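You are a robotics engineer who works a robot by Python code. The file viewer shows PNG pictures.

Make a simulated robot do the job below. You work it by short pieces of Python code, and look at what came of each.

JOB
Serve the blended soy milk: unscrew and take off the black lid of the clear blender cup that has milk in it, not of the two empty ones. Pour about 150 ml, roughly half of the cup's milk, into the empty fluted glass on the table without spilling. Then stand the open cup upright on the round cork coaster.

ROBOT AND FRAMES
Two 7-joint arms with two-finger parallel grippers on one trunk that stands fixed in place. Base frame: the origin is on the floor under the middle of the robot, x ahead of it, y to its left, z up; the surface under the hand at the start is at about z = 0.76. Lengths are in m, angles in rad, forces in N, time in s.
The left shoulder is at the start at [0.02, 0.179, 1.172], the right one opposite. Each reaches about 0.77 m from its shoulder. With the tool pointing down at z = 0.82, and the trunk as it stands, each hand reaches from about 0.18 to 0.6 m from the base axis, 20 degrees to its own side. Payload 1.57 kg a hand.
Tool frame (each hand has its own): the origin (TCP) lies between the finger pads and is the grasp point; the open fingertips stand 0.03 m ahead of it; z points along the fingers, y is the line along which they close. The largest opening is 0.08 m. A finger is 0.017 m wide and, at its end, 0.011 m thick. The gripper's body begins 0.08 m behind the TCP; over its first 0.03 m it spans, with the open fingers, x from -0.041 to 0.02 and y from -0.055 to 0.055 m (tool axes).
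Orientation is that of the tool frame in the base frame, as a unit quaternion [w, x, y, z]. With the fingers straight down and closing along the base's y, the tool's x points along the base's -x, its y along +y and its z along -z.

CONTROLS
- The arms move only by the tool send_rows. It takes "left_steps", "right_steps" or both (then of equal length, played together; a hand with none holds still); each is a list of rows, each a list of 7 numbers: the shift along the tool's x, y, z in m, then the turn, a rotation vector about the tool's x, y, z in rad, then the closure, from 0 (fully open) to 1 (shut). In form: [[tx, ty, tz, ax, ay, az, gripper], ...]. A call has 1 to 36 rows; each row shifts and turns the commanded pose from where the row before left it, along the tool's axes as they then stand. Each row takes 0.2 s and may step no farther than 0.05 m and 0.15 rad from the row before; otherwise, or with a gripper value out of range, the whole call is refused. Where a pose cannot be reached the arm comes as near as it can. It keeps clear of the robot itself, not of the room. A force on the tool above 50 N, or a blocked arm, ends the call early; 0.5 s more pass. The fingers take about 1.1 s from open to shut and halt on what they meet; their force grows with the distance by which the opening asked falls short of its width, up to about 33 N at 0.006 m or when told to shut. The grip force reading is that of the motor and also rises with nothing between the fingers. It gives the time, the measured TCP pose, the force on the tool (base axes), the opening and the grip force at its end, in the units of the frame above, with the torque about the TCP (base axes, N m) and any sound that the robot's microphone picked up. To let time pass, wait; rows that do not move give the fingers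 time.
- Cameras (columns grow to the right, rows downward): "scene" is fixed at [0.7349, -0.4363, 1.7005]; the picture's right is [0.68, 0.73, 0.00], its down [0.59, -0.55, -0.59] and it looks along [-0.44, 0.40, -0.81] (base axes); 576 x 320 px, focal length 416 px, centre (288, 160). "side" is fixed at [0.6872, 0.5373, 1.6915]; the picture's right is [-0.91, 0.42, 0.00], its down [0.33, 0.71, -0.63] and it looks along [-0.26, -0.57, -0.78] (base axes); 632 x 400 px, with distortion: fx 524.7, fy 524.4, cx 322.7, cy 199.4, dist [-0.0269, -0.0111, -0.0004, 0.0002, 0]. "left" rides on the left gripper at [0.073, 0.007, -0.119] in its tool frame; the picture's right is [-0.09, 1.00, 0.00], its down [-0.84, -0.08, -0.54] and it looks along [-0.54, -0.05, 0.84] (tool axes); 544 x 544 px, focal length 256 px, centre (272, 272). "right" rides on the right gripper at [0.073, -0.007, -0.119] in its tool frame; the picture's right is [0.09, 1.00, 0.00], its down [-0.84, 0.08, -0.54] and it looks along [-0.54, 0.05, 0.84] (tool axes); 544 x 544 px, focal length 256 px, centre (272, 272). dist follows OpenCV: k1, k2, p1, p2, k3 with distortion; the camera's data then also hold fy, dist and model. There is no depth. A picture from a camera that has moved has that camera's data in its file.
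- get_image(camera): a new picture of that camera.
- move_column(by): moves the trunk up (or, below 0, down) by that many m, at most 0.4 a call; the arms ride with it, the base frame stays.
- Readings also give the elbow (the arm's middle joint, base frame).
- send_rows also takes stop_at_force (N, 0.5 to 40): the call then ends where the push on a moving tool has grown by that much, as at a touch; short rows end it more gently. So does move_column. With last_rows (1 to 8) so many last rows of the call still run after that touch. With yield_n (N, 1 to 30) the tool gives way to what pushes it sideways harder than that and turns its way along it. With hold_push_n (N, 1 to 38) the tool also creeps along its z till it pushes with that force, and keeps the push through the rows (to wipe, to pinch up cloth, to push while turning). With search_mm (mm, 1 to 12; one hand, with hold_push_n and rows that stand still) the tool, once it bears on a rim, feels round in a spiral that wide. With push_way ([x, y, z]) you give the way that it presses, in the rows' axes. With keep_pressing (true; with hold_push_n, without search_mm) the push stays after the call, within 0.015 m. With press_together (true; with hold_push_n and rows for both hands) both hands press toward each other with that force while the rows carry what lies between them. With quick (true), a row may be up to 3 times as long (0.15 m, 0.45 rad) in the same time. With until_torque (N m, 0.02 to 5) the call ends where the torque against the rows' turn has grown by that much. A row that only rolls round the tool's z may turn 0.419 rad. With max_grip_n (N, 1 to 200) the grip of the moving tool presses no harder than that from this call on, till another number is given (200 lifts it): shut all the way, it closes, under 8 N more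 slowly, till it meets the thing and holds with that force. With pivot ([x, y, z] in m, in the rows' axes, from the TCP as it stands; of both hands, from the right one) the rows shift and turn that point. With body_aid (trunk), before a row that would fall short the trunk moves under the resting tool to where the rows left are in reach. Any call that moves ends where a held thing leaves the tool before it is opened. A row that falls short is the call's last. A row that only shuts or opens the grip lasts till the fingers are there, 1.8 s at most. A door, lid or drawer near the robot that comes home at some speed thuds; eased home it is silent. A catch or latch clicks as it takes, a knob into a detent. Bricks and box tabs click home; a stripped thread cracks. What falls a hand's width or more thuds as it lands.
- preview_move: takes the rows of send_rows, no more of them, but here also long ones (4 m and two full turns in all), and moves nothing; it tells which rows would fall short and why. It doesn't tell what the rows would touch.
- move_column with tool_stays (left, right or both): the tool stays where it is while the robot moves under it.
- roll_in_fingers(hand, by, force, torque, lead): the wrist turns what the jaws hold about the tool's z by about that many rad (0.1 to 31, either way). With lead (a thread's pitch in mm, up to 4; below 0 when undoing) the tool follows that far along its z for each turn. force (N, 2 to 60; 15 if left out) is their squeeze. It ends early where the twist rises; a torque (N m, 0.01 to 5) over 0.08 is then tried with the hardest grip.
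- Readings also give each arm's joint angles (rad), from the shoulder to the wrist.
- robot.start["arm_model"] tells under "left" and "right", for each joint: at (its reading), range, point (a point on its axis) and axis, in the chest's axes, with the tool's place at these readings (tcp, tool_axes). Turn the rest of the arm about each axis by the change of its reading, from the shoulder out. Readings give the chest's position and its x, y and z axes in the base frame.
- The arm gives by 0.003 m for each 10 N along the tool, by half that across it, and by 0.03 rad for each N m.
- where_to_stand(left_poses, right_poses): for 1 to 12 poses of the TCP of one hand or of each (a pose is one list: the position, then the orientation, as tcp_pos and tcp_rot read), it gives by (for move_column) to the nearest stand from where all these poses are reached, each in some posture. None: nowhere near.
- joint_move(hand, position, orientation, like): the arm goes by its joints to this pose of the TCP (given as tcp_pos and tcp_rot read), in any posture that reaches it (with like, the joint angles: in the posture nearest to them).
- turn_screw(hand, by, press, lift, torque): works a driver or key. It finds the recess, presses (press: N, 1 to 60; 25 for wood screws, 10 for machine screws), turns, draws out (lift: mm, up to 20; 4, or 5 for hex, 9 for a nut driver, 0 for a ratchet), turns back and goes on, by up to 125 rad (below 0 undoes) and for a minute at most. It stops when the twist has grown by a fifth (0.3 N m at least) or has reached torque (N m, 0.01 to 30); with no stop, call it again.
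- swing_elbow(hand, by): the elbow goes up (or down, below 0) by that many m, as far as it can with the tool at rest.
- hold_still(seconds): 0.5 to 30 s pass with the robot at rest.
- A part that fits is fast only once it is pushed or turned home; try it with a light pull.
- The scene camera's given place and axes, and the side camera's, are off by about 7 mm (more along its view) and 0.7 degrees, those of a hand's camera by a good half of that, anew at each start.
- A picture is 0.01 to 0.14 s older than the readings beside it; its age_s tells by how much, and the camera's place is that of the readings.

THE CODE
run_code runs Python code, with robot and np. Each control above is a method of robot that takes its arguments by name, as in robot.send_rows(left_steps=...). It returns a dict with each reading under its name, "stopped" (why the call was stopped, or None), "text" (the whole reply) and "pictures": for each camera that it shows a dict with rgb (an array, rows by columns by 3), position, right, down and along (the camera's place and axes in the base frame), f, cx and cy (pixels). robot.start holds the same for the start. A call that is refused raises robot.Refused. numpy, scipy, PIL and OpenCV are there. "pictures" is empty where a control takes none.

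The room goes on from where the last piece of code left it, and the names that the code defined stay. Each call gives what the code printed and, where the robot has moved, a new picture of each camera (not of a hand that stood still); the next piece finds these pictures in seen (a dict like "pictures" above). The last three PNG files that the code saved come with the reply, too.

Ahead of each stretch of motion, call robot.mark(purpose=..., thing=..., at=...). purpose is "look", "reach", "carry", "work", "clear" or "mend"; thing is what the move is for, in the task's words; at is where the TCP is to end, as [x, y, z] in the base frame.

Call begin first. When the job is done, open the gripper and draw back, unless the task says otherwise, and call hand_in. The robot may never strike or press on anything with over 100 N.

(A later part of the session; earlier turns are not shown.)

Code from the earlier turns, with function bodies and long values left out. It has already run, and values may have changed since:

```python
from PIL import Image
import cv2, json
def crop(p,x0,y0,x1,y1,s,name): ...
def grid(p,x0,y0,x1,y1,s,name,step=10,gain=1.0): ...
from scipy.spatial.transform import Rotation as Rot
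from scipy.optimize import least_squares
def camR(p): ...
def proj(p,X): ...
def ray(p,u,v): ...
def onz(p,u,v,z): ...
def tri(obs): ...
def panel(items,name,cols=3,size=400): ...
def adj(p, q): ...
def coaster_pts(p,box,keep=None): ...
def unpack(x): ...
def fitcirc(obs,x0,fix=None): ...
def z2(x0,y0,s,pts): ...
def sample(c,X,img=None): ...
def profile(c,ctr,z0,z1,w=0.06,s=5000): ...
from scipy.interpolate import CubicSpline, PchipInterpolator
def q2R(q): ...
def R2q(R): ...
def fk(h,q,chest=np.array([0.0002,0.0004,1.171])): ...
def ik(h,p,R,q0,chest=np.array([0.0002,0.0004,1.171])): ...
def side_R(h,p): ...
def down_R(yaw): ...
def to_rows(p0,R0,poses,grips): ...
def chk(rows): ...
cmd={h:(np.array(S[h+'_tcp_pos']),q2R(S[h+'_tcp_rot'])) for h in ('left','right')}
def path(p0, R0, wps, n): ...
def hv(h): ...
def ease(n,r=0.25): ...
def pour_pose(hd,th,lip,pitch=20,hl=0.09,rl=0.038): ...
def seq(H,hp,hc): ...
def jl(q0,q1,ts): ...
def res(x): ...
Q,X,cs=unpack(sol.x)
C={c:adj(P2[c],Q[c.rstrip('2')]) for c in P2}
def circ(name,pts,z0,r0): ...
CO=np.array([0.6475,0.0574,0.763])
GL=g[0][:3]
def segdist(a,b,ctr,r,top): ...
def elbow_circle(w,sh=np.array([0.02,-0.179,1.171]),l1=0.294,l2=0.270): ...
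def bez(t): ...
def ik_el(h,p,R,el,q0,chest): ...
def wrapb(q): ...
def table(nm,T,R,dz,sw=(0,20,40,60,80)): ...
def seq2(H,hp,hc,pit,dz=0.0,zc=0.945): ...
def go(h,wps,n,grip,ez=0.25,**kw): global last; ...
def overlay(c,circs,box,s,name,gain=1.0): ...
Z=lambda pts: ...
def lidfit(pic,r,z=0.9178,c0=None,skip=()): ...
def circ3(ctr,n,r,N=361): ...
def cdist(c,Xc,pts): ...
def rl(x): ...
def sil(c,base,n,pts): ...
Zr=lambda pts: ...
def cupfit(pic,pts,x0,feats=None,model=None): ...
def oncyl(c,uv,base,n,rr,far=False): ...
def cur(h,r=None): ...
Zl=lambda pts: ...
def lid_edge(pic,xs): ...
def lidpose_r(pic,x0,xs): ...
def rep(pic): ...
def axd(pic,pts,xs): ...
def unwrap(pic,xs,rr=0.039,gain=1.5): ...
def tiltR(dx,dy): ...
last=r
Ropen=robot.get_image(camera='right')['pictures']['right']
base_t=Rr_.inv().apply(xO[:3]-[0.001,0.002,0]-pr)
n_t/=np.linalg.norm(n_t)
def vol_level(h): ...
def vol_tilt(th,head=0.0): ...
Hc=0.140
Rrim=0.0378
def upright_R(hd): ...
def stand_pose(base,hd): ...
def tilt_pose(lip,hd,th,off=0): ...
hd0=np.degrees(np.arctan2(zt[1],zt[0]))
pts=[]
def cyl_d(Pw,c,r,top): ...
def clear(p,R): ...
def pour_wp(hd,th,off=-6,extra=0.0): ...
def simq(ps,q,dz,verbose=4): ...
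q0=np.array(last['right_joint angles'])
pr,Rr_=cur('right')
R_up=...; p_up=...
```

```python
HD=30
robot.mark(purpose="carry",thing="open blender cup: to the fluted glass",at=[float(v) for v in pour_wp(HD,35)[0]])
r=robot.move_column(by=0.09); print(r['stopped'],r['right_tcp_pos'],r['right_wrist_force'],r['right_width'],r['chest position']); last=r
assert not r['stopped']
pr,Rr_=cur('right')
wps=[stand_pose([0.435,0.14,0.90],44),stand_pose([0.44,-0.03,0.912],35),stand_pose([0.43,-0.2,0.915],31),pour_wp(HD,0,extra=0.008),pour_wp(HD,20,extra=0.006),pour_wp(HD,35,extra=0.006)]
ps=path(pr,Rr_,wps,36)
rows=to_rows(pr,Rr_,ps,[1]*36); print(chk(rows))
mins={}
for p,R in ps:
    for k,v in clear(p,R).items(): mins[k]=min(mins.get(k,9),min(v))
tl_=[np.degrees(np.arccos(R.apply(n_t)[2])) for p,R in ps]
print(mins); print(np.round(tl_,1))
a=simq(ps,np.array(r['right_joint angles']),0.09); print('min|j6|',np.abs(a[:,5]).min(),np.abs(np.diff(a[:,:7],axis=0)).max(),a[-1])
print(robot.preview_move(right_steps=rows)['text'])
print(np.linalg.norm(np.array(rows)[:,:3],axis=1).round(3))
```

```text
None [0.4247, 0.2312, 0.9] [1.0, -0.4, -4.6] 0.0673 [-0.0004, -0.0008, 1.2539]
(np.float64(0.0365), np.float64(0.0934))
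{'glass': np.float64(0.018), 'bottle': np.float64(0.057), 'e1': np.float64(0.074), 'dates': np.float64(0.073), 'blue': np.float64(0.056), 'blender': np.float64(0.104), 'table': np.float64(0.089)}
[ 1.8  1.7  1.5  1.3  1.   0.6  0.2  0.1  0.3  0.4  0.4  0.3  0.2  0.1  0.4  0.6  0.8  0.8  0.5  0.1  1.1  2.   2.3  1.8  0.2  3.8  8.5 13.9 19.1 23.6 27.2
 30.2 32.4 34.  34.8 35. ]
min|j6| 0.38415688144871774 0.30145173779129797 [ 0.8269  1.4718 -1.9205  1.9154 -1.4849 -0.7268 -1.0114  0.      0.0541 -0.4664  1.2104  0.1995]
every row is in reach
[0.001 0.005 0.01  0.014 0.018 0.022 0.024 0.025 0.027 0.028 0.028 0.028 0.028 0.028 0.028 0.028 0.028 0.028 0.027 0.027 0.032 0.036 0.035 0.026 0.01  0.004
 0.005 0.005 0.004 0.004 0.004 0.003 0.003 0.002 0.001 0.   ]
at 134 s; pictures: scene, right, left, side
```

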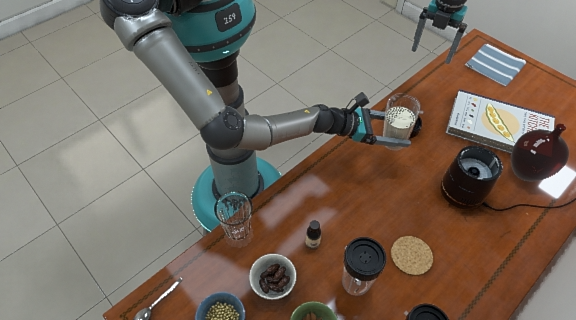

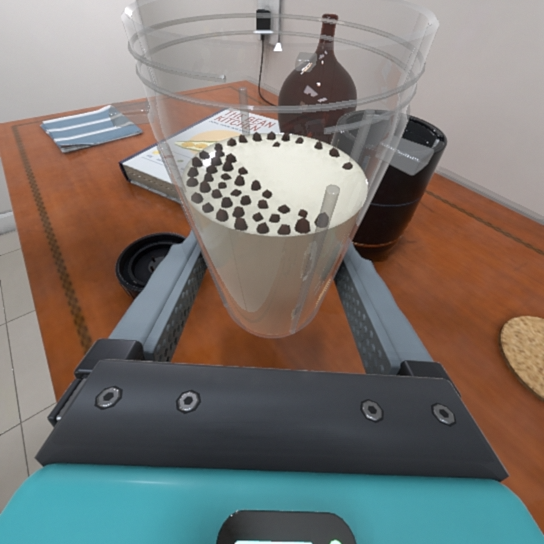

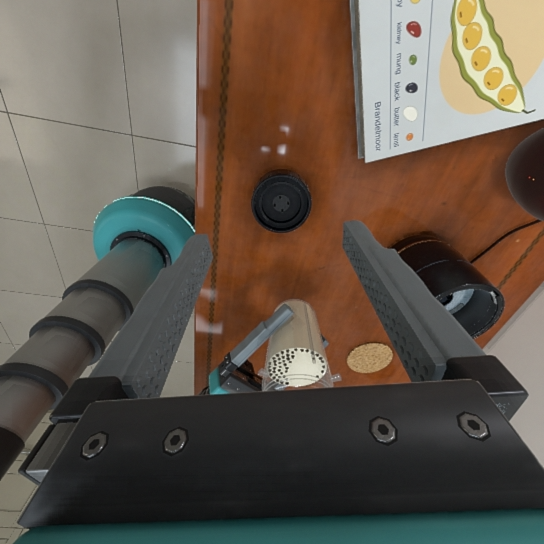

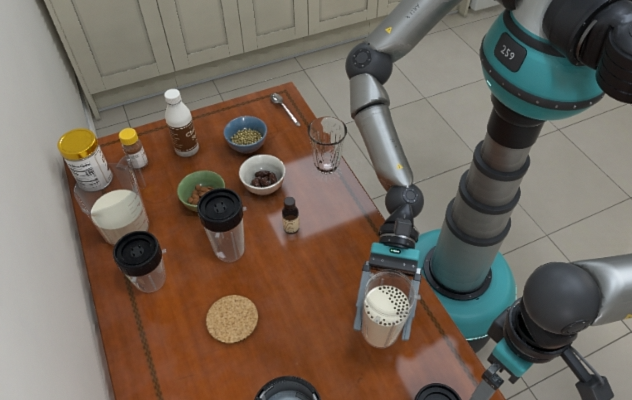

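```python
Rlifted=seen['right']
N=36
pe,Re=pour_wp(HD,35,extra=0.006)
W=np.array([pr,stand_pose([0.435,0.14,0.90],44)[0],stand_pose([0.44,-0.03,0.912],35)[0],stand_pose([0.432,-0.2,0.915],31)[0],[0.395,-0.305,0.945],pe])
dd=np.r_[0,np.cumsum(np.linalg.norm(np.diff(W,axis=0),axis=1))]; sp=CubicSpline(dd/dd[-1],W,bc_type='natural')
t=(np.arange(N*20)+.5)/(N*20); v=np.sin(np.minimum(1,np.minimum(t/0.22,(1-t)/0.5))*np.pi/2)**2; s=np.cumsum(v); s=(s/s[-1])[19::20]
tt=np.r_[np.zeros(N-13),ease(13,0.45)]*35
dR0=(Rr_*upright_R(hd0).inv()).as_rotvec()
ps=[]
for k in range(N):
    hh=np.interp(s[k],[0,0.16,0.45,0.75,1],[hd0,44,35,31,HD]); d=hv(hh+90-6)
    R=Rot.from_rotvec(dR0*max(0,1-s[k]*6))*Rot.from_rotvec(np.radians(tt[k])*np.cross([0,0,1],d))*upright_R(hh)
    ps.append((sp(s[k]),R))
rows=to_rows(pr,Rr_,ps,[1]*N); print(chk(rows))
mins={}
for p,R in ps:
    for k,v in clear(p,R).items(): mins[k]=min(mins.get(k,9),float(min(v)))
print(mins)
a=simq(ps,np.array(last['right_joint angles']),0.09); print('min|j6|',np.abs(a[:,5]).min(),np.abs(np.diff(a[:,:7],axis=0)).max())
pv=robot.preview_move(right_steps=rows)['text']; print(pv)
assert mins['glass']>0.012 and 'every row' in pv and np.abs(a[:,5]).min()>0.3
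r=robot.send_rows(right_steps=rows); print(r['stopped']); print(r['text']); last=r
cmd['right']=ps[-1]; print(cmd['right'][0],R2q(cmd['right'][1]))
```

```text
(np.float64(0.027), np.float64(0.075))
{'glass': 0.017, 'bottle': 0.056, 'e1': 0.073, 'dates': 0.068, 'blue': 0.056, 'blender': 0.104, 'table': 0.088}
min|j6| 0.3664495844607238 0.23271944981363735
every row is in reach
None
clock: 142.3
left_tcp_pos: [0.3682, 0.418, 1.0286]
left_tcp_rot: [0.0, 0.609, 0.793, -0.001]
left_wrist_force: [0.7, -0.9, 0.0]
left_wrist_torque: [-0.01, 0.02, -0.01]
left_width: 0.0794
left_finger_force: 0.1
left_joint angles: [1.384, 1.384, -1.401, 1.648, 1.536, -1.56, -1.049]
left_elbow: [0.1021, 0.4623, 1.2438]
right_tcp_pos: [0.3581, -0.3181, 0.9137]
right_tcp_rot: [0.077, 0.735, 0.346, 0.578]
right_wrist_force: [-0.6, -0.1, -5.1]
right_wrist_torque: [-0.1, 0.05, -0.01]
right_width: 0.0673
right_finger_force: 30.0
right_joint angles: [0.628, 1.482, -1.709, 1.922, -1.492, -0.709, -1.014]
right_elbow: [0.0519, -0.4678, 1.2075]
right joints allow a turn about the tool's z of: [4.014, -1.92]
trunk travel left (down, up): [-0.307, 0.263]
chest position: [-0.0005, -0.0012, 1.2544]
chest axes: [[1.0, 0.0, -0.0002], [0.0, 1.0, 0.0002], [0.0002, -0.0002, 1.0]]
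[ 0.3587 -0.3177  0.9149] [np.float64(0.07737145216309364), np.float64(0.7348644237958072), np.float64(0.3474593953388783), np.float64(0.5772866754223343)]
at 142 s; pictures: scene, right, side
```

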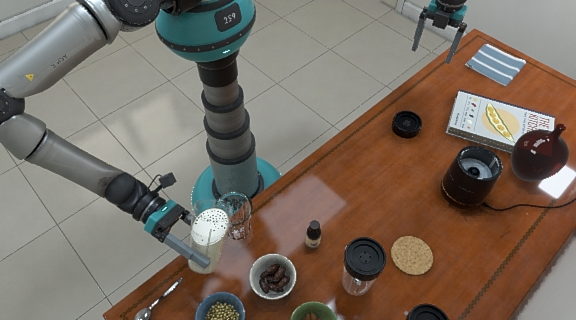

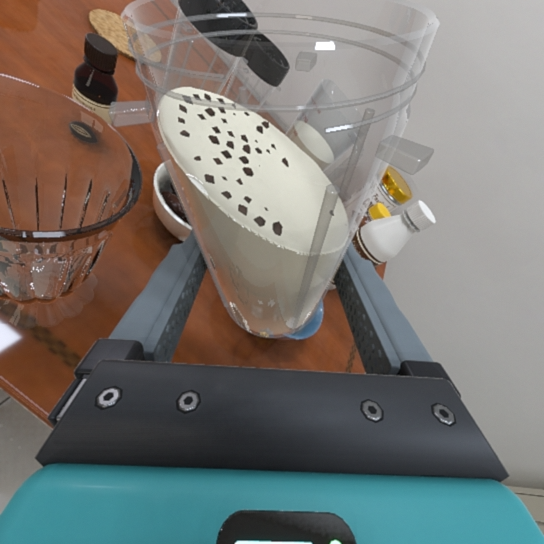

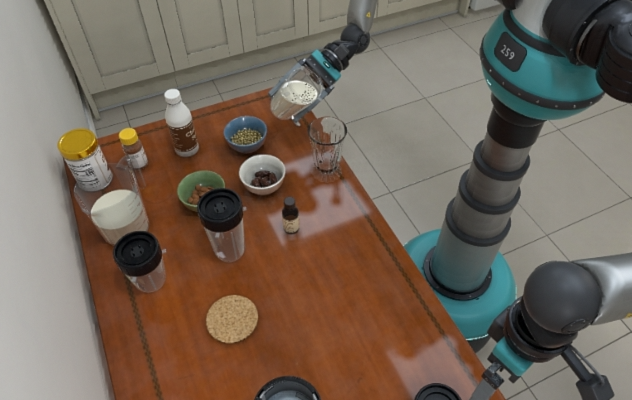

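```python
Rp0=seen['right']; cP=adj(Rp0,Q['right'])
def draw3(c,curves,box,s,name,gain=1.2):
    x0,y0,x1,y1=box; im=np.array(grid(c,x0,y0,x1,y1,s,None,gain=gain,step=10 if s>=4 else 20))
    for Xs,col in curves:
        for u,v in proj(c,Xs):
            if abs(u)<1e4 and abs(v)<1e4: cv2.circle(im,(int(round((u+.5-x0)*s)),int(round((v+.5-y0)*s))),1,col,-1)
    if name: Image.fromarray(im).save(name)
    return Image.fromarray(im)
pr,Rr_=cur('right'); nb=Rr_.apply(n_t); bb=pr+Rr_.apply(base_t)
curves=[(circ3(GL,np.array([0,0,1.]),0.0436,72),(0,255,0)),(circ3(bb+nb*Hc,nb,Rrim,72),(255,0,0)),(circ3(bb+nb*0.003,nb,0.0313,48),(255,0,0))]
draw3(cP,curves,(0,0,450,350),3,'a.png')
csd=adj(seen['side'],Q['side']); csc=adj(seen['scene'],Q['scene'])
im=Image.new('RGB',(1400,960)); im.paste(draw3(csd,curves,(262,58,352,178),8,None),(0,0)); im.paste(draw3(csc,curves,(180,175,265,285),8,None),(720,0)); im.save('b.png')
r=robot.hold_still(seconds=3); print(r['text']); W0=r
```

```text
clock: 148.1
left_tcp_pos: [0.3682, 0.4181, 1.0287]
left_tcp_rot: [0.0, 0.609, 0.793, -0.001]
left_wrist_force: [1.0, 0.4, -0.5]
left_mean force: [-0.03, 0.14, 0.02]
left_wrist_torque: [0.04, -0.04, 0.02]
left_width: 0.0794
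left_finger_force: 0.0
left_joint angles: [1.384, 1.384, -1.401, 1.648, 1.536, -1.56, -1.049]
left_elbow: [0.1021, 0.4623, 1.2438]
right_tcp_pos: [0.3581, -0.3181, 0.9137]
right_tcp_rot: [0.076, 0.736, 0.347, 0.577]
right_wrist_force: [0.8, 0.7, -4.6]
right_mean force: [-0.15, -0.04, -4.55]
right_wrist_torque: [-0.03, 0.0, -0.01]
right_width: 0.0673
right_finger_force: 30.0
right_joint angles: [0.628, 1.482, -1.709, 1.922, -1.492, -0.709, -1.014]
right_elbow: [0.0519, -0.4678, 1.2075]
trunk travel left (down, up): [-0.307, 0.263]
chest position: [-0.0006, -0.0012, 1.2544]
chest axes: [[1.0, 0.0, -0.0002], [0.0, 1.0, 0.0002], [0.0002, -0.0002, 1.0]]
at 148 s; pictures: scene, side, a.png, b.png
```

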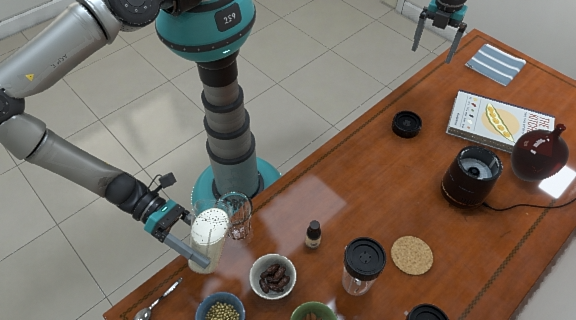

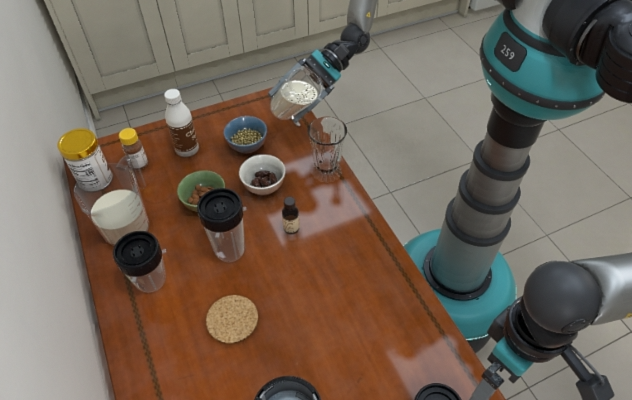

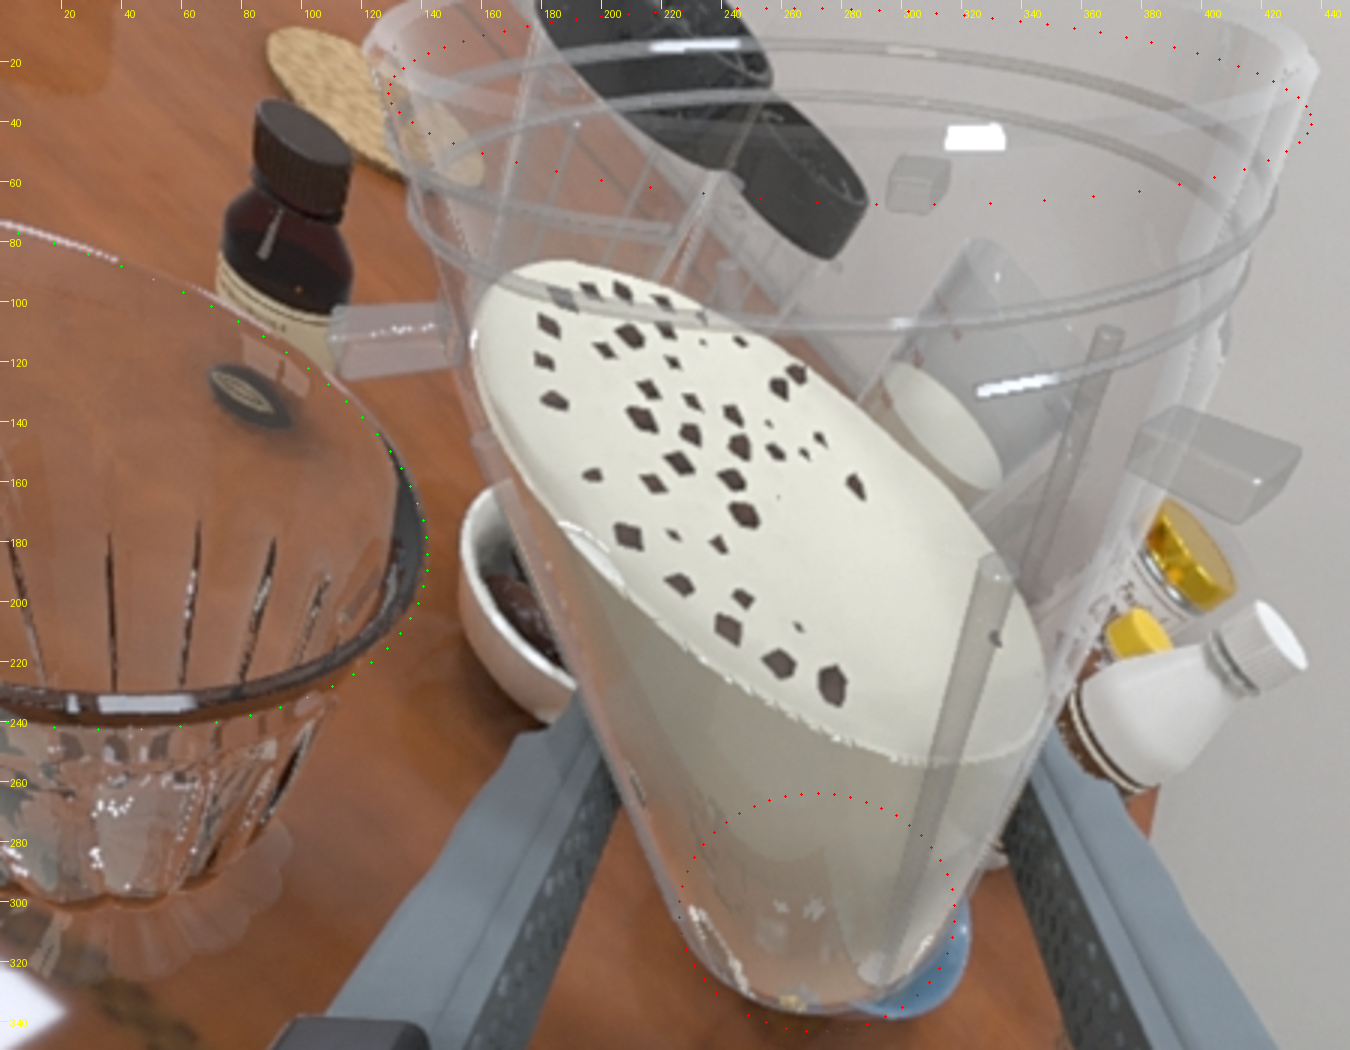

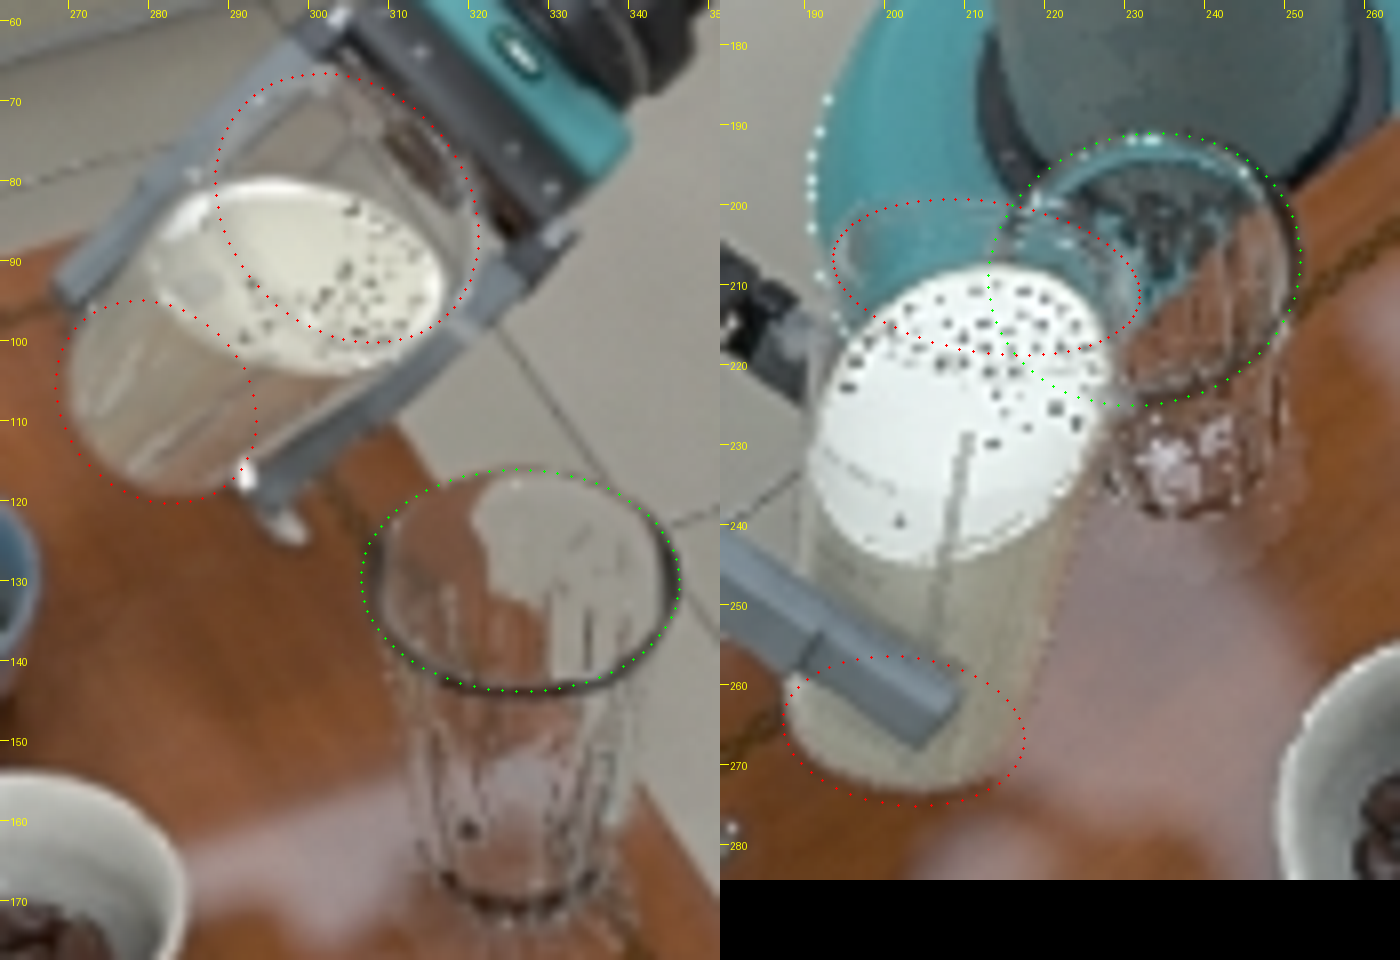

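```python
Z3=lambda pts:z2(0,0,3,pts)
silp=Z3([(448,355),(478,450),(525,575),(578,690),(632,820),(680,940),(730,990),(815,1016),(900,992),(950,940),(1010,830),(1075,690),(1135,560),(1180,450),(1222,350)])
rimq=Z3([(362,48),(385,15),(1320,70),(1295,35),(1240,5),(900,127),(1100,118),(1220,95),(700,122),(480,95)])
def rr_(x):
    n=np.array([x[3],x[4],1.]); n=Rot.from_rotvec(np.array([x[3],x[4],x[5]])).apply(nb)
    return np.r_[sil(cP,x[:3],n,silp)/0.0004,np.array(cdist(cP,circ3(x[:3]+n*x[6],n,x[7],1441),rimq))/1.5,np.dot(x[3:6],nb)*100,(x[7]-0.0382)/0.0004]
s=least_squares(rr_,np.r_[bb,0.001,0.001,0.001,0.14,0.038],x_scale=[.001]*3+[.02]*3+[.001]*2); print(s.x,s.fun.round(1))
n_c=Rot.from_rotvec(s.x[3:6]).apply(nb); b_c=s.x[:3]; print('shift',b_c-bb,'rim shift',b_c+n_c*s.x[6]-bb-nb*Hc,'tilt',np.degrees(np.arccos(n_c[2])),np.degrees(np.arccos(nb[2])))
M=camR(cP); cam_b=M@(b_c-cP['position']); cam_n=M@n_c; Hfit=s.x[6]
hs=np.arange(0.004,Hfit,0.0005)+0.00025
rin=lambda h:np.interp(h,[0.004,0.01,0.032,0.063,0.09,0.11,0.121,0.125,0.15],[0.029,0.0302,0.0321,0.0340,0.0355,0.0365,0.0368,0.0358,0.0358]); ri=rin(hs)
def surf_curve(b,n,z):
    e1=np.cross([0,0,1],n); e1/=np.linalg.norm(e1); e2=np.cross(n,e1); out=[]
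    for a in np.linspace(0,2*np.pi,361):
        u=np.cos(a)*e1+np.sin(a)*e2; h=0.07
        for _ in range(8): h=(z-b[2]-rin(h)*u[2])/n[2]
        out.append(b+h*n+rin(h)*u)
    return np.array(out)
def vol_plane(b,n,z):
    sn=np.hypot(n[0],n[1]); a=np.clip((b[2]+hs*n[2]-z)/max(sn,1e-6)/ri,-1,1)
    return float((ri**2*(np.arccos(a)-a*np.sqrt(1-a*a))*0.0005).sum()*1e6)
def cup_from(pic):
    c=adj(pic,Q['right']); M=camR(c); return c,np.array(c['position'])+M.T@cam_b,M.T@cam_n
def vol_fit(pic,pts,z0):
    c,b,n=cup_from(pic)
    s=least_squares(lambda z:np.array(cdist(c,surf_curve(b,n,z[0]),pts)),[z0],x_scale=0.001,diff_step=1e-4)
    return s.x[0],vol_plane(b,n,s.x[0]),s.fun.round(1),np.degrees(np.arccos(n[2]))
print(vol_fit(Rp0,Z3([(473,340),(500,280),(560,262),(680,295),(800,365),(920,460),(1010,560),(1045,680),(1020,745),(930,763),(820,733),(700,655),(580,550),(500,435)]),0.95))
```

```text
[ 0.3672 -0.3344  0.8875 -0.0167  0.0118 -0.0122  0.1239  0.0381] [-1.6 -0.2  0.4 -1.6 -2.7  1.   1.7  2.8  1.2 -1.4 -1.1 -0.4 -0.2 -1.1 -1.4  2.1 -0.4  0.4 -0.  -3.2 -1.5 -0.9  1.3 -1.7 -0.8  0.  -0.3]
shift [-0.0076  0.0084  0.0157] rim shift [-0.0018  0.002   0.0017] tilt 35.49442209909535 34.876268941949284
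(np.float64(0.9514248460963478), 249.64347775363188, array([ 0.1,  2.2,  1.3,  0.8, -0. , -2.8, -5.8, -1. ,  2.8,  2.4, -0.5, -0.2, -1.9, -1.4]), np.float64(35.49442209909535))
at 148 s; pictures: none, as the robot has not moved
```

```python
def rr_(x):
    n=Rot.from_rotvec(x[3:6]).apply(nb)
    return np.r_[sil(cP,x[:3],n,silp)/0.0005,np.array(cdist(cP,circ3(x[:3]+n*x[6],n,x[7],1441),rimq))/2.5,np.dot(x[3:6],nb)*100,(x[7]-0.0382)/0.0004,(x[6]-0.141)/0.0003]
s=least_squares(rr_,np.r_[bb,0.001,0.001,0.001,0.141,0.038],x_scale=[.001]*3+[.02]*3+[.001]*2); print(s.x,s.fun.round(1))
n_c=Rot.from_rotvec(s.x[3:6]).apply(nb); b_c=s.x[:3]; print('shift',b_c-bb,'rim shift',b_c+n_c*s.x[6]-bb-nb*Hc,'tilt',np.degrees(np.arccos(n_c[2])))
cam_b=M@(b_c-cP['position']); cam_n=M@n_c; Hfit=s.x[6]
hs=np.arange(0.004,Hfit,0.0005)+0.00025; ri=rin(hs)
print(vol_fit(Rp0,Z3([(473,340),(500,280),(560,262),(680,295),(800,365),(920,460),(1010,560),(1045,680),(1020,745),(930,763),(820,733),(700,655),(580,550),(500,435)]),0.95))
print(vol_fit(Ropen,Zr([(313,535),(400,425),(560,397),(720,430),(830,490),(862,575),(780,668),(600,708),(430,660)]),0.856))
for th in range(51,78,3):
    t=np.radians(th); n=np.array([np.sin(t),0,np.cos(t)]); zl=Hfit*np.cos(t)-0.0358*np.sin(t)
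    print(th,[round(vol_plane(np.zeros(3),n,zl+hh)) for hh in (0,0.003,0.006)])
```

```text
[ 0.3759 -0.3405  0.8736 -0.0032 -0.0086  0.0046  0.141   0.038 ] [-0.2  0.6  1.  -0.4 -0.7  1.4 -0.4 -0.7 -0.8 -0.4  0.9  0.6  0.4 -0.1 -0.  -0.1  0.9 -0.9  0.9 -0.2  0.3  0.3  1.1  0.  -0.2  0.  -0.4  0. ]
shift [0.0012 0.0023 0.0018] rim shift [-0.0004  0.003   0.0021] tilt 35.24564119398851
(np.float64(0.9500953375699268), 309.0890501192756, array([-1.4,  0.1,  0.1,  0.6,  0.2, -2.3, -5.3, -1.3,  0.8,  0.3, -2.1, -1.3, -2.6, -2.2]), np.float64(35.24564119398851))
(np.float64(0.8540394800646565), 311.1153972506948, array([ 2.1, -1.6, -0.7,  1.7, -0.4, -1.2, -1.3, -2.2,  3.1]), np.float64(2.273781471856436))
51 [324, 342, 360]
54 [305, 324, 344]
57 [283, 304, 325]
60 [259, 281, 303]
63 [231, 255, 279]
66 [199, 224, 250]
69 [165, 190, 216]
72 [131, 156, 182]
75 [98, 122, 147]
at 148 s; pictures: none, as the robot has not moved
```

```python
base_t=Rr_.inv().apply(b_c-pr); n_t=Rr_.inv().apply(n_c); Hc=0.141
cup_pts=upright_R(0).inv().apply(np.array(pts))+base_t
w=np.array([0.5,1.3,2.0,2.5,2.6,2.5,2.1,1.7,1.3,1.1]+[0.95]*4+[0.85]*11+[0.7,0.6,0.45,0.3,0.15]); ths=35+np.cumsum(w)*(34/w.sum())
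p0,R0=cmd['right']; pa,Ra=pour_wp(HD,35,extra=0.002); dp=p0-pa; dR=(R0*Ra.inv()).as_rotvec(); print(dp,np.degrees(dR))
ps=[]
for th in ths:
    k=np.clip((50-th)/15,0,1); p,R=pour_wp(HD,th,extra=0.002); ps.append((p+dp*k,Rot.from_rotvec(dR*k)*R))
rows=to_rows(p0,R0,ps,[1]*len(ps))+[[0,0,0,0,0,0,1]]*6; print(len(rows),chk(rows),ths.round(1))
print([min(clear(p,R)['glass']).item() for p,R in ps])
pv=robot.preview_move(right_steps=rows)['text']; print(pv); assert 'every row' in pv
robot.mark(purpose="work",thing="pour about 150 ml of soy milk into the fluted glass",at=[float(v) for v in ps[-1][0]])
r=robot.send_rows(right_steps=rows); print(r['stopped']); print(r['text']); last=r
cmd['right']=ps[-1]
```

```text
[0.0005 0.0028 0.0064] [-0.2134 -0.42    0.3818]
36 (np.float64(0.0022), np.float64(0.0457)) [35.5 36.9 38.9 41.5 44.2 46.8 48.9 50.7 52.  53.2 54.1 55.1 56.1 57.1 58.  58.8 59.7 60.6 61.5 62.3 63.2 64.1 65.  65.9 66.7 67.5 68.1 68.5 68.8 69. ]
[0.017, 0.017, 0.017, 0.017, 0.017, 0.016, 0.015, 0.014, 0.014, 0.013, 0.013, 0.013, 0.013, 0.013, 0.013, 0.013, 0.013, 0.013, 0.013, 0.013, 0.012, 0.012, 0.012, 0.012, 0.012, 0.012, 0.012, 0.012, 0.012, 0.012]
every row is in reach
None
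clock: 158.4
left_tcp_pos: [0.3682, 0.4181, 1.0287]
left_tcp_rot: [0.0, 0.609, 0.793, -0.001]
left_wrist_force: [-0.9, -0.2, -0.5]
left_mean force: [-0.02, -0.08, -0.11]
left_wrist_torque: [0.0, 0.03, -0.03]
left_width: 0.0794
left_finger_force: 0.0
left_joint angles: [1.386, 1.384, -1.4, 1.648, 1.536, -1.562, -1.049]
left_elbow: [0.1021, 0.4623, 1.2438]
right_tcp_pos: [0.3553, -0.3151, 0.9282]
right_tcp_rot: [0.312, 0.619, 0.471, 0.545]
right_wrist_force: [-0.1, 0.5, -2.7]
right_mean force: [-0.06, -0.09, -3.5]
right_wrist_torque: [-0.06, 0.01, 0.02]
right_width: 0.0672
right_finger_force: 30.5
right_joint angles: [0.688, 1.428, -1.843, 2.002, -1.286, -0.991, -1.798]
right_elbow: [0.0579, -0.4635, 1.1967]
right joints allow a turn about the tool's z of: [4.712, -1.222]
trunk travel left (down, up): [-0.307, 0.263]
chest position: [-0.0006, -0.0012, 1.2539]
chest axes: [[1.0, 0.0, -0.0002], [0.0, 1.0, 0.0001], [0.0002, -0.0001, 1.0]]
at 159 s; pictures: scene, right, side
```

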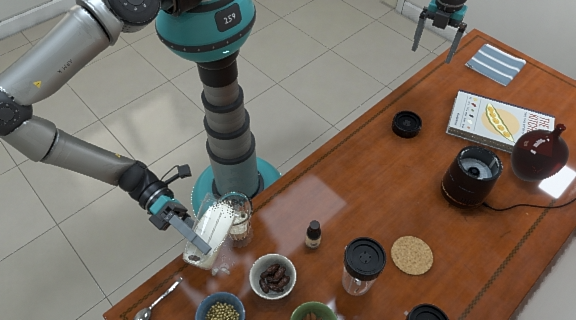

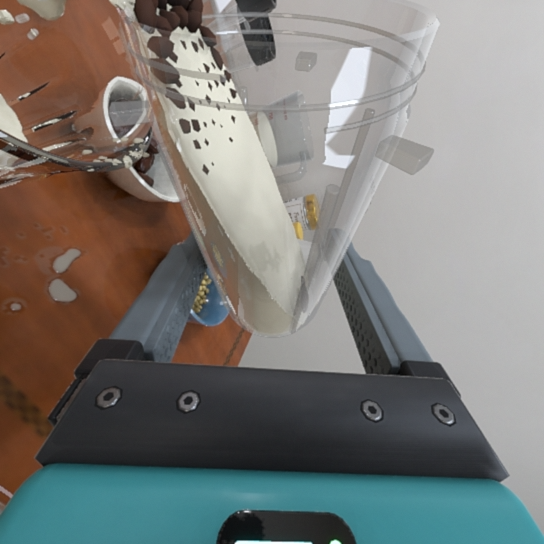

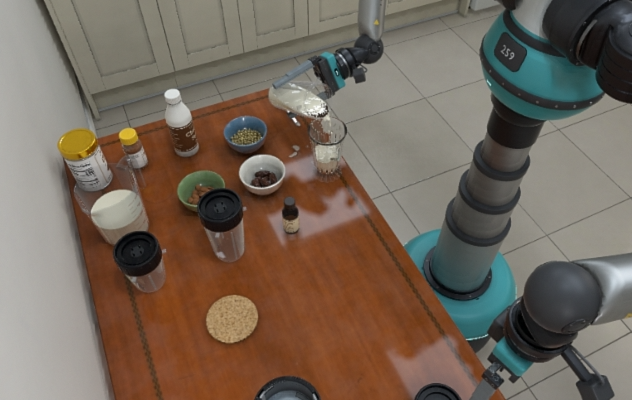

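```python
Rp1=seen['right']; SD1=seen['side']; SC1=seen['scene']
grid(Rp1,0,0,340,350,4,'a.png',gain=1.3,step=20)
im=Image.new('RGB',(1500,1000)); im.paste(grid(SD1,262,75,352,183,9,None,gain=1.2),(0,0)); im.paste(grid(SC1,182,180,258,290,9,None,gain=1.2),(812,0)); im.save('b.png')
c1=adj(Rp1,Q['right'])
for uv in ((66,261),(62,290),(14,306),(20,260)): print(onz(c1,*uv,0.761), (onz(c1,*uv,0.761)-GL)[:2]@np.array([hv(114)[:2],hv(24)[:2]]).T)
```

```text
[ 0.3701 -0.2974  0.761 ] [-0.098   0.0136]
[ 0.3556 -0.3145  0.761 ] [-0.1076 -0.0066]
[ 0.3269 -0.3081  0.761 ] [-0.0902 -0.0302]
[ 0.3457 -0.2844  0.761 ] [-0.0761 -0.0035]
at 159 s; pictures: a.png, b.png
```

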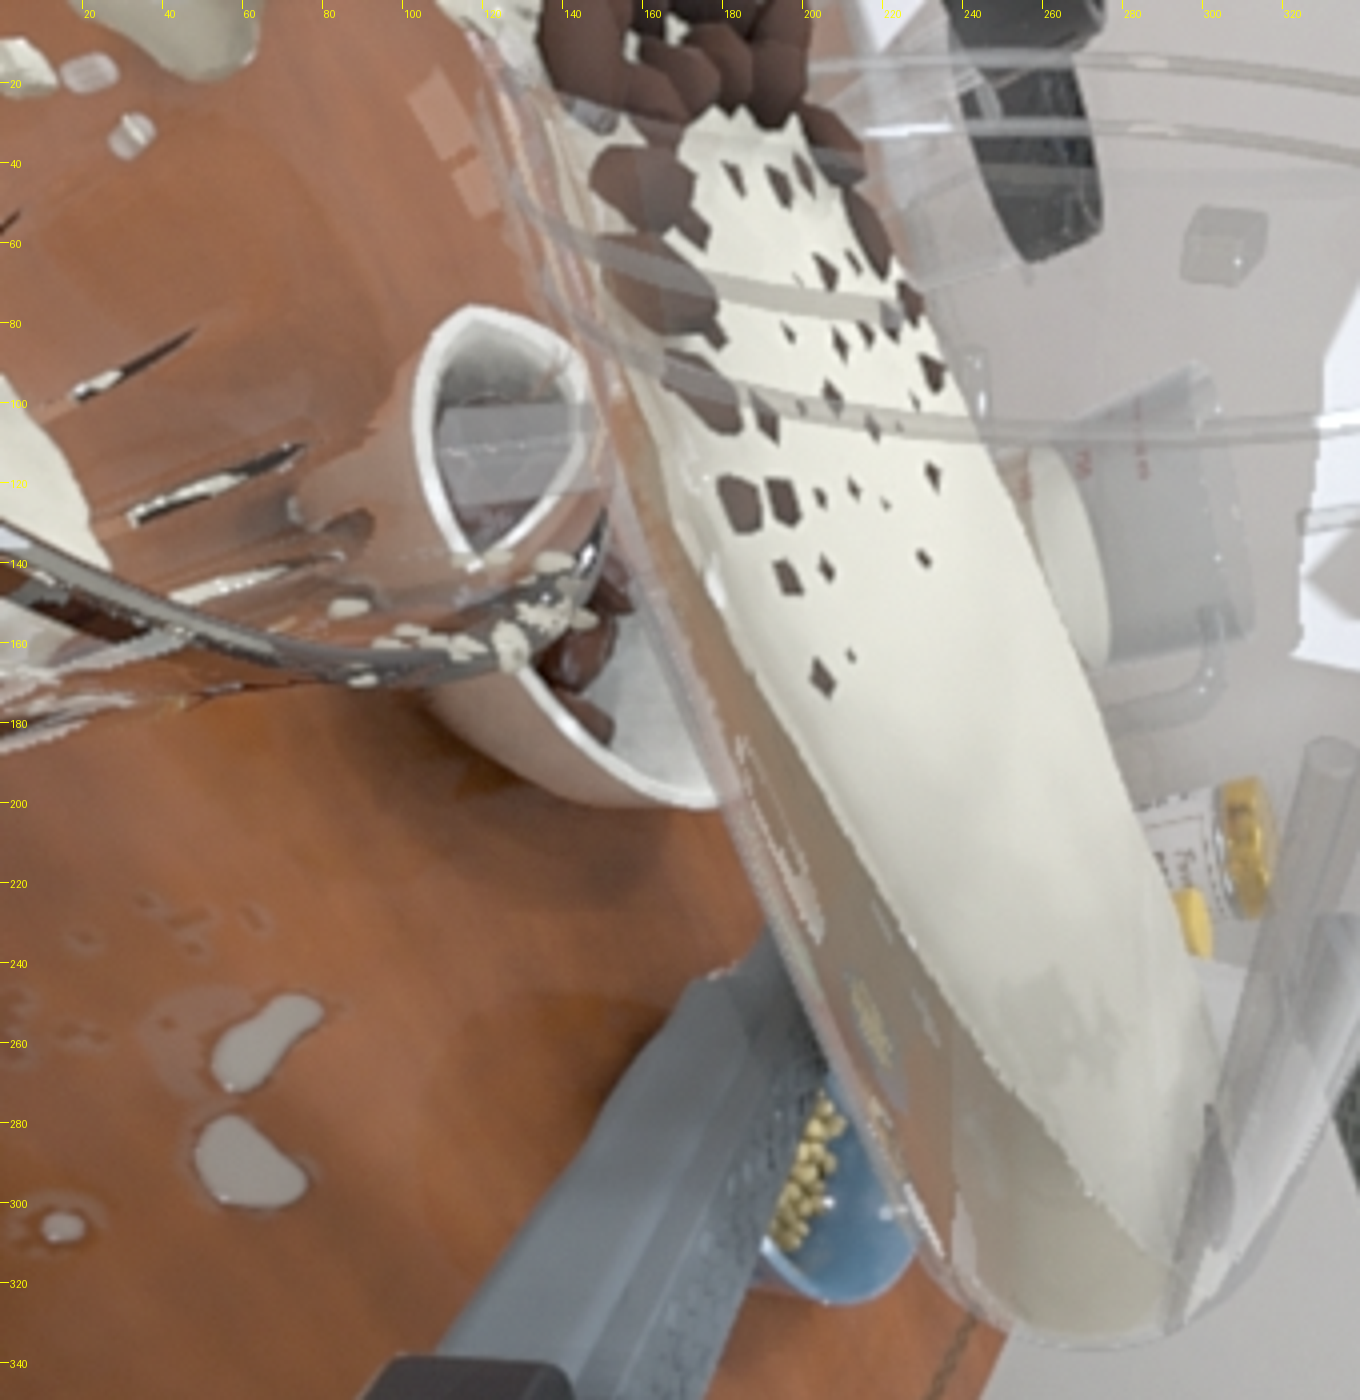

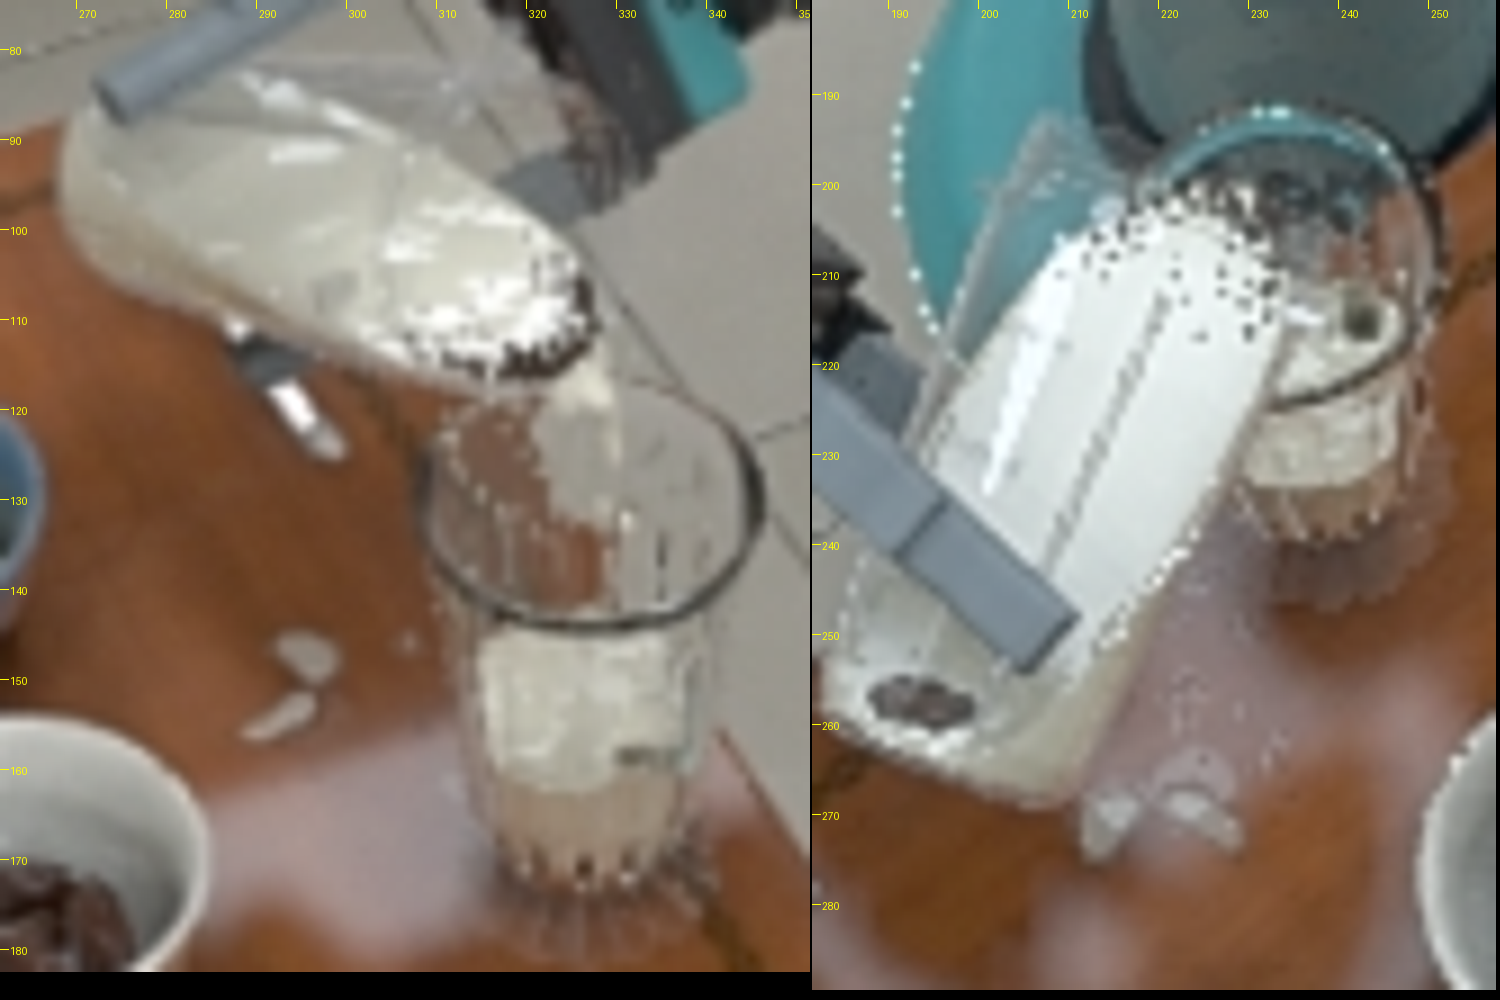

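```python
Z4=lambda pts:z2(0,0,4,pts)
far=Z4([(965,420),(1030,560),(1085,690),(1140,820),(1190,950),(1215,1050)]); near=Z4([(700,570),(760,690),(850,830),(920,950),(1000,1080),(1090,1195)])
for nm,pp in (('far',far),('near',near),('both',far+near)): print(nm,vol_fit(Rp1,pp,0.93))
c,b,n=cup_from(Rp1); sn=np.hypot(n[0],n[1]); zl=b[2]+Hfit*n[2]-0.0358*sn; print('lip z',zl,'static volume at lip',vol_plane(b,n,zl))
csd=adj(SD1,Q['side']); csc=adj(SC1,Q['scene'])
print('glass level',fitcirc([(csd,z2(262,75,9,[(478,680),(500,750),(570,793),(640,775),(688,700)])),(csc,z2(182,180,9,[(1260-812,470),(1320-812,488),(1380-812,465),(1402-812,400)]))],[GL[0],GL[1],0.80,0.03],{0:GL[0],1:GL[1]}))
for nm,pp in (('W',[(0,0)]),): pass
# glass profile from the empty-glass picture: silhouettes in the side camera
for u,v in z2(298,108,10,[(118,340),(140,450),(158,560),(185,610),(462,330),(440,450),(418,560),(392,605)]):
    o,d=ray(C['side'],u,v); t=((GL[:2]-o[:2])@d[:2])/(d[:2]@d[:2]); p=o+t*d; print(round(p[2],3),round(np.linalg.norm(p[:2]-GL[:2]),4))
```

```text
far (np.float64(0.9316609842760145), 202.7032254029111, array([ 1.5,  0.7,  0.3, -1. , -2.3, -1.3]), np.float64(68.85999443471924))
near (np.float64(0.9310319624169804), 197.19553613614855, array([-2.5, -2.3,  1. ,  1.1,  0.6,  2. ]), np.float64(68.85999443471924))
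both (np.float64(0.9313411694328967), 199.89985689483942, array([ 0.7,  0. , -0.3, -1.5, -2.7, -1.7, -3. , -2.9,  0.4,  0.5,  0.1,  1.5]), np.float64(68.85999443471924))
lip z 0.9274021930579308 static volume at lip 166.10778358853815
glass level (array([ 0.3179, -0.2135,  0.8177,  0.0275]), array([-0.4,  0.8, -0.7,  0.1,  0.1,  1.3, -0.4, -1.2,  0.2]))
0.857 0.0382
0.821 0.0337
0.783 0.0299
0.766 0.0236
0.861 0.0388
0.822 0.0352
0.785 0.0312
0.768 0.0255
at 159 s; pictures: none, as the robot has not moved
```

```python
from scipy.optimize import brentq
def head(V,th):
    t=np.radians(th); n=np.array([np.sin(t),0,np.cos(t)]); zl=Hfit*np.cos(t)-0.0358*np.sin(t)
    return brentq(lambda h:vol_plane(np.zeros(3),n,zl+h)-V,-0.08,0.05)
def simpour(V,th0,ths,K,h0,tail=0.5):
    tt=np.r_[0,0.2*np.arange(1,len(ths)+1)]+0.25; yy=np.r_[th0,ths]
    for t in np.arange(0,tt[-1]+tail,0.02):
        h=head(V,np.interp(t,tt,yy))-h0
        if h>0: V-=K*h*h*0.02*1e6
    return V
for K,h0 in ((0.6,0.0),(0.9,0.001),(1.6,0.002),(3.5,0.003)):
    V1=simpour(310,35,np.r_[ths,[69]*6],K,h0,tail=0.2); V2=simpour(200,68.9,[68.9]*8,K,h0,tail=0.35)
    out=[]
    for top,hold in ((73,4),(73.5,3),(74,2),(74,3),(75,1)):
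        prof=np.r_[69+(top-69)*np.array([0.3,0.75,1]),[top]*hold,top-2,top-6,top-11,top-16]
        out.append(round(simpour(V2,68.9,prof-0.1,K,h0)))
    print(K,h0,round(V1),round(V2),out)
```

```text
0.6 0.0 200 187 [160, 159, 160, 156, 158]
0.9 0.001 199 189 [161, 160, 160, 156, 157]
1.6 0.002 198 192 [160, 158, 158, 154, 154]
3.5 0.003 199 196 [159, 156, 155, 151, 149]
at 159 s; pictures: none, as the robot has not moved
```

```python
def pw(th,deeper):
    p,R=pour_wp(HD,th,extra=0.002); return p+hv(HD+84)*deeper+[0,0,deeper*0.4],R
prof=[70.5,72.7,74,74,74,72,68,63,59,56.5,55.3,55]
dps=[0.002,0.003,0.003,0.003,0.003,0.003,0.004,0.005,0.006,0.006,0.006,0.006]
ps=[pw(a,b) for a,b in zip(prof,dps)]
rows=to_rows(*cmd['right'],ps,[1]*len(ps))+[[0,0,0,0,0,0,1]]*10
r=robot.send_rows(right_steps=rows); print(r['stopped']); print(r['text']); last=r
cmd['right']=ps[-1]; print([min(clear(p,R)['glass']).item() for p,R in ps])
```

```text
None
clock: 165.6
left_tcp_pos: [0.3681, 0.4181, 1.0287]
left_tcp_rot: [0.0, 0.609, 0.793, -0.001]
left_wrist_force: [0.4, -0.3, -1.0]
left_mean force: [0.07, 0.21, -0.08]
left_wrist_torque: [0.01, -0.03, -0.02]
left_width: 0.0794
left_finger_force: 0.1
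left_joint angles: [1.386, 1.384, -1.4, 1.648, 1.536, -1.562, -1.049]
left_elbow: [0.1021, 0.4623, 1.2438]
right_tcp_pos: [0.3519, -0.308, 0.9127]
right_tcp_rot: [0.22, 0.675, 0.424, 0.563]
right_wrist_force: [0.5, -0.4, -2.7]
right_mean force: [-0.03, -0.04, -3.11]
right_wrist_torque: [-0.01, 0.0, -0.02]
right_width: 0.0672
right_finger_force: 30.0
right_joint angles: [0.672, 1.421, -1.826, 1.979, -1.311, -0.902, -1.546]
right_elbow: [0.0592, -0.463, 1.192]
right joints allow a turn about the tool's z of: [4.538, -1.396]
trunk travel left (down, up): [-0.307, 0.263]
chest position: [-0.0006, -0.0011, 1.2539]
chest axes: [[1.0, 0.0, -0.0001], [0.0, 1.0, 0.0001], [0.0001, -0.0001, 1.0]]
[0.013, 0.013, 0.013, 0.013, 0.013, 0.013, 0.014, 0.014, 0.013, 0.012, 0.012, 0.011]
at 166 s; pictures: scene, right, side
```

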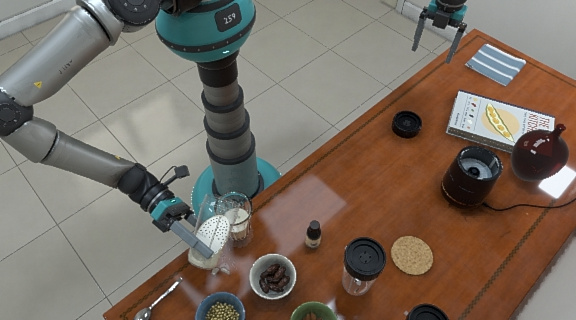

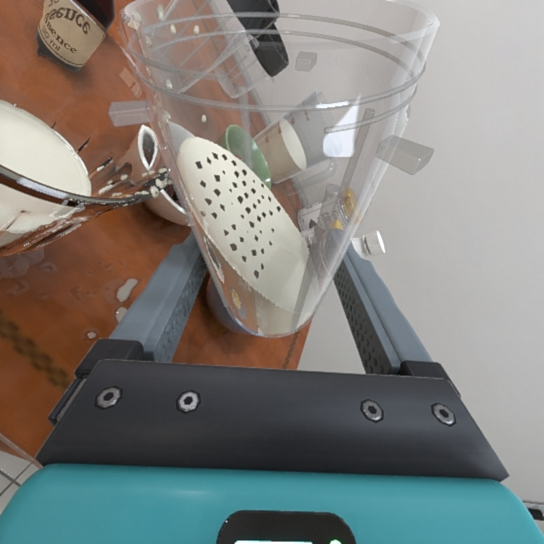

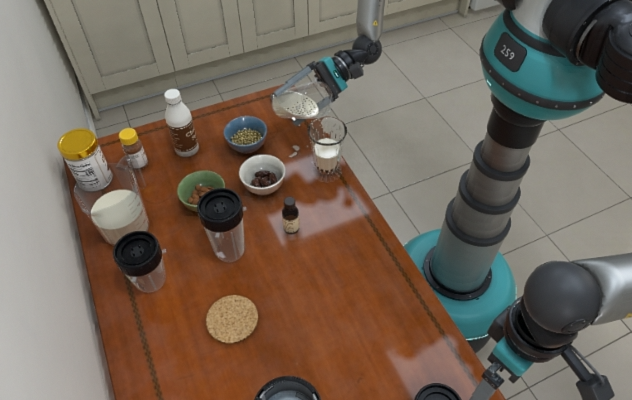

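```python
Rp2=seen['right']; SD2=seen['side']; SC2=seen['scene']
grid(Rp2,0,0,340,350,4,'a.png',gain=1.3,step=20)
im=Image.new('RGB',(1500,1000)); im.paste(grid(SD2,262,75,352,183,9,None,gain=1.2),(0,0)); im.paste(grid(SC2,182,180,258,290,9,None,gain=1.2),(812,0)); im.save('b.png')
```

```text
at 166 s; pictures: a.png, b.png
```

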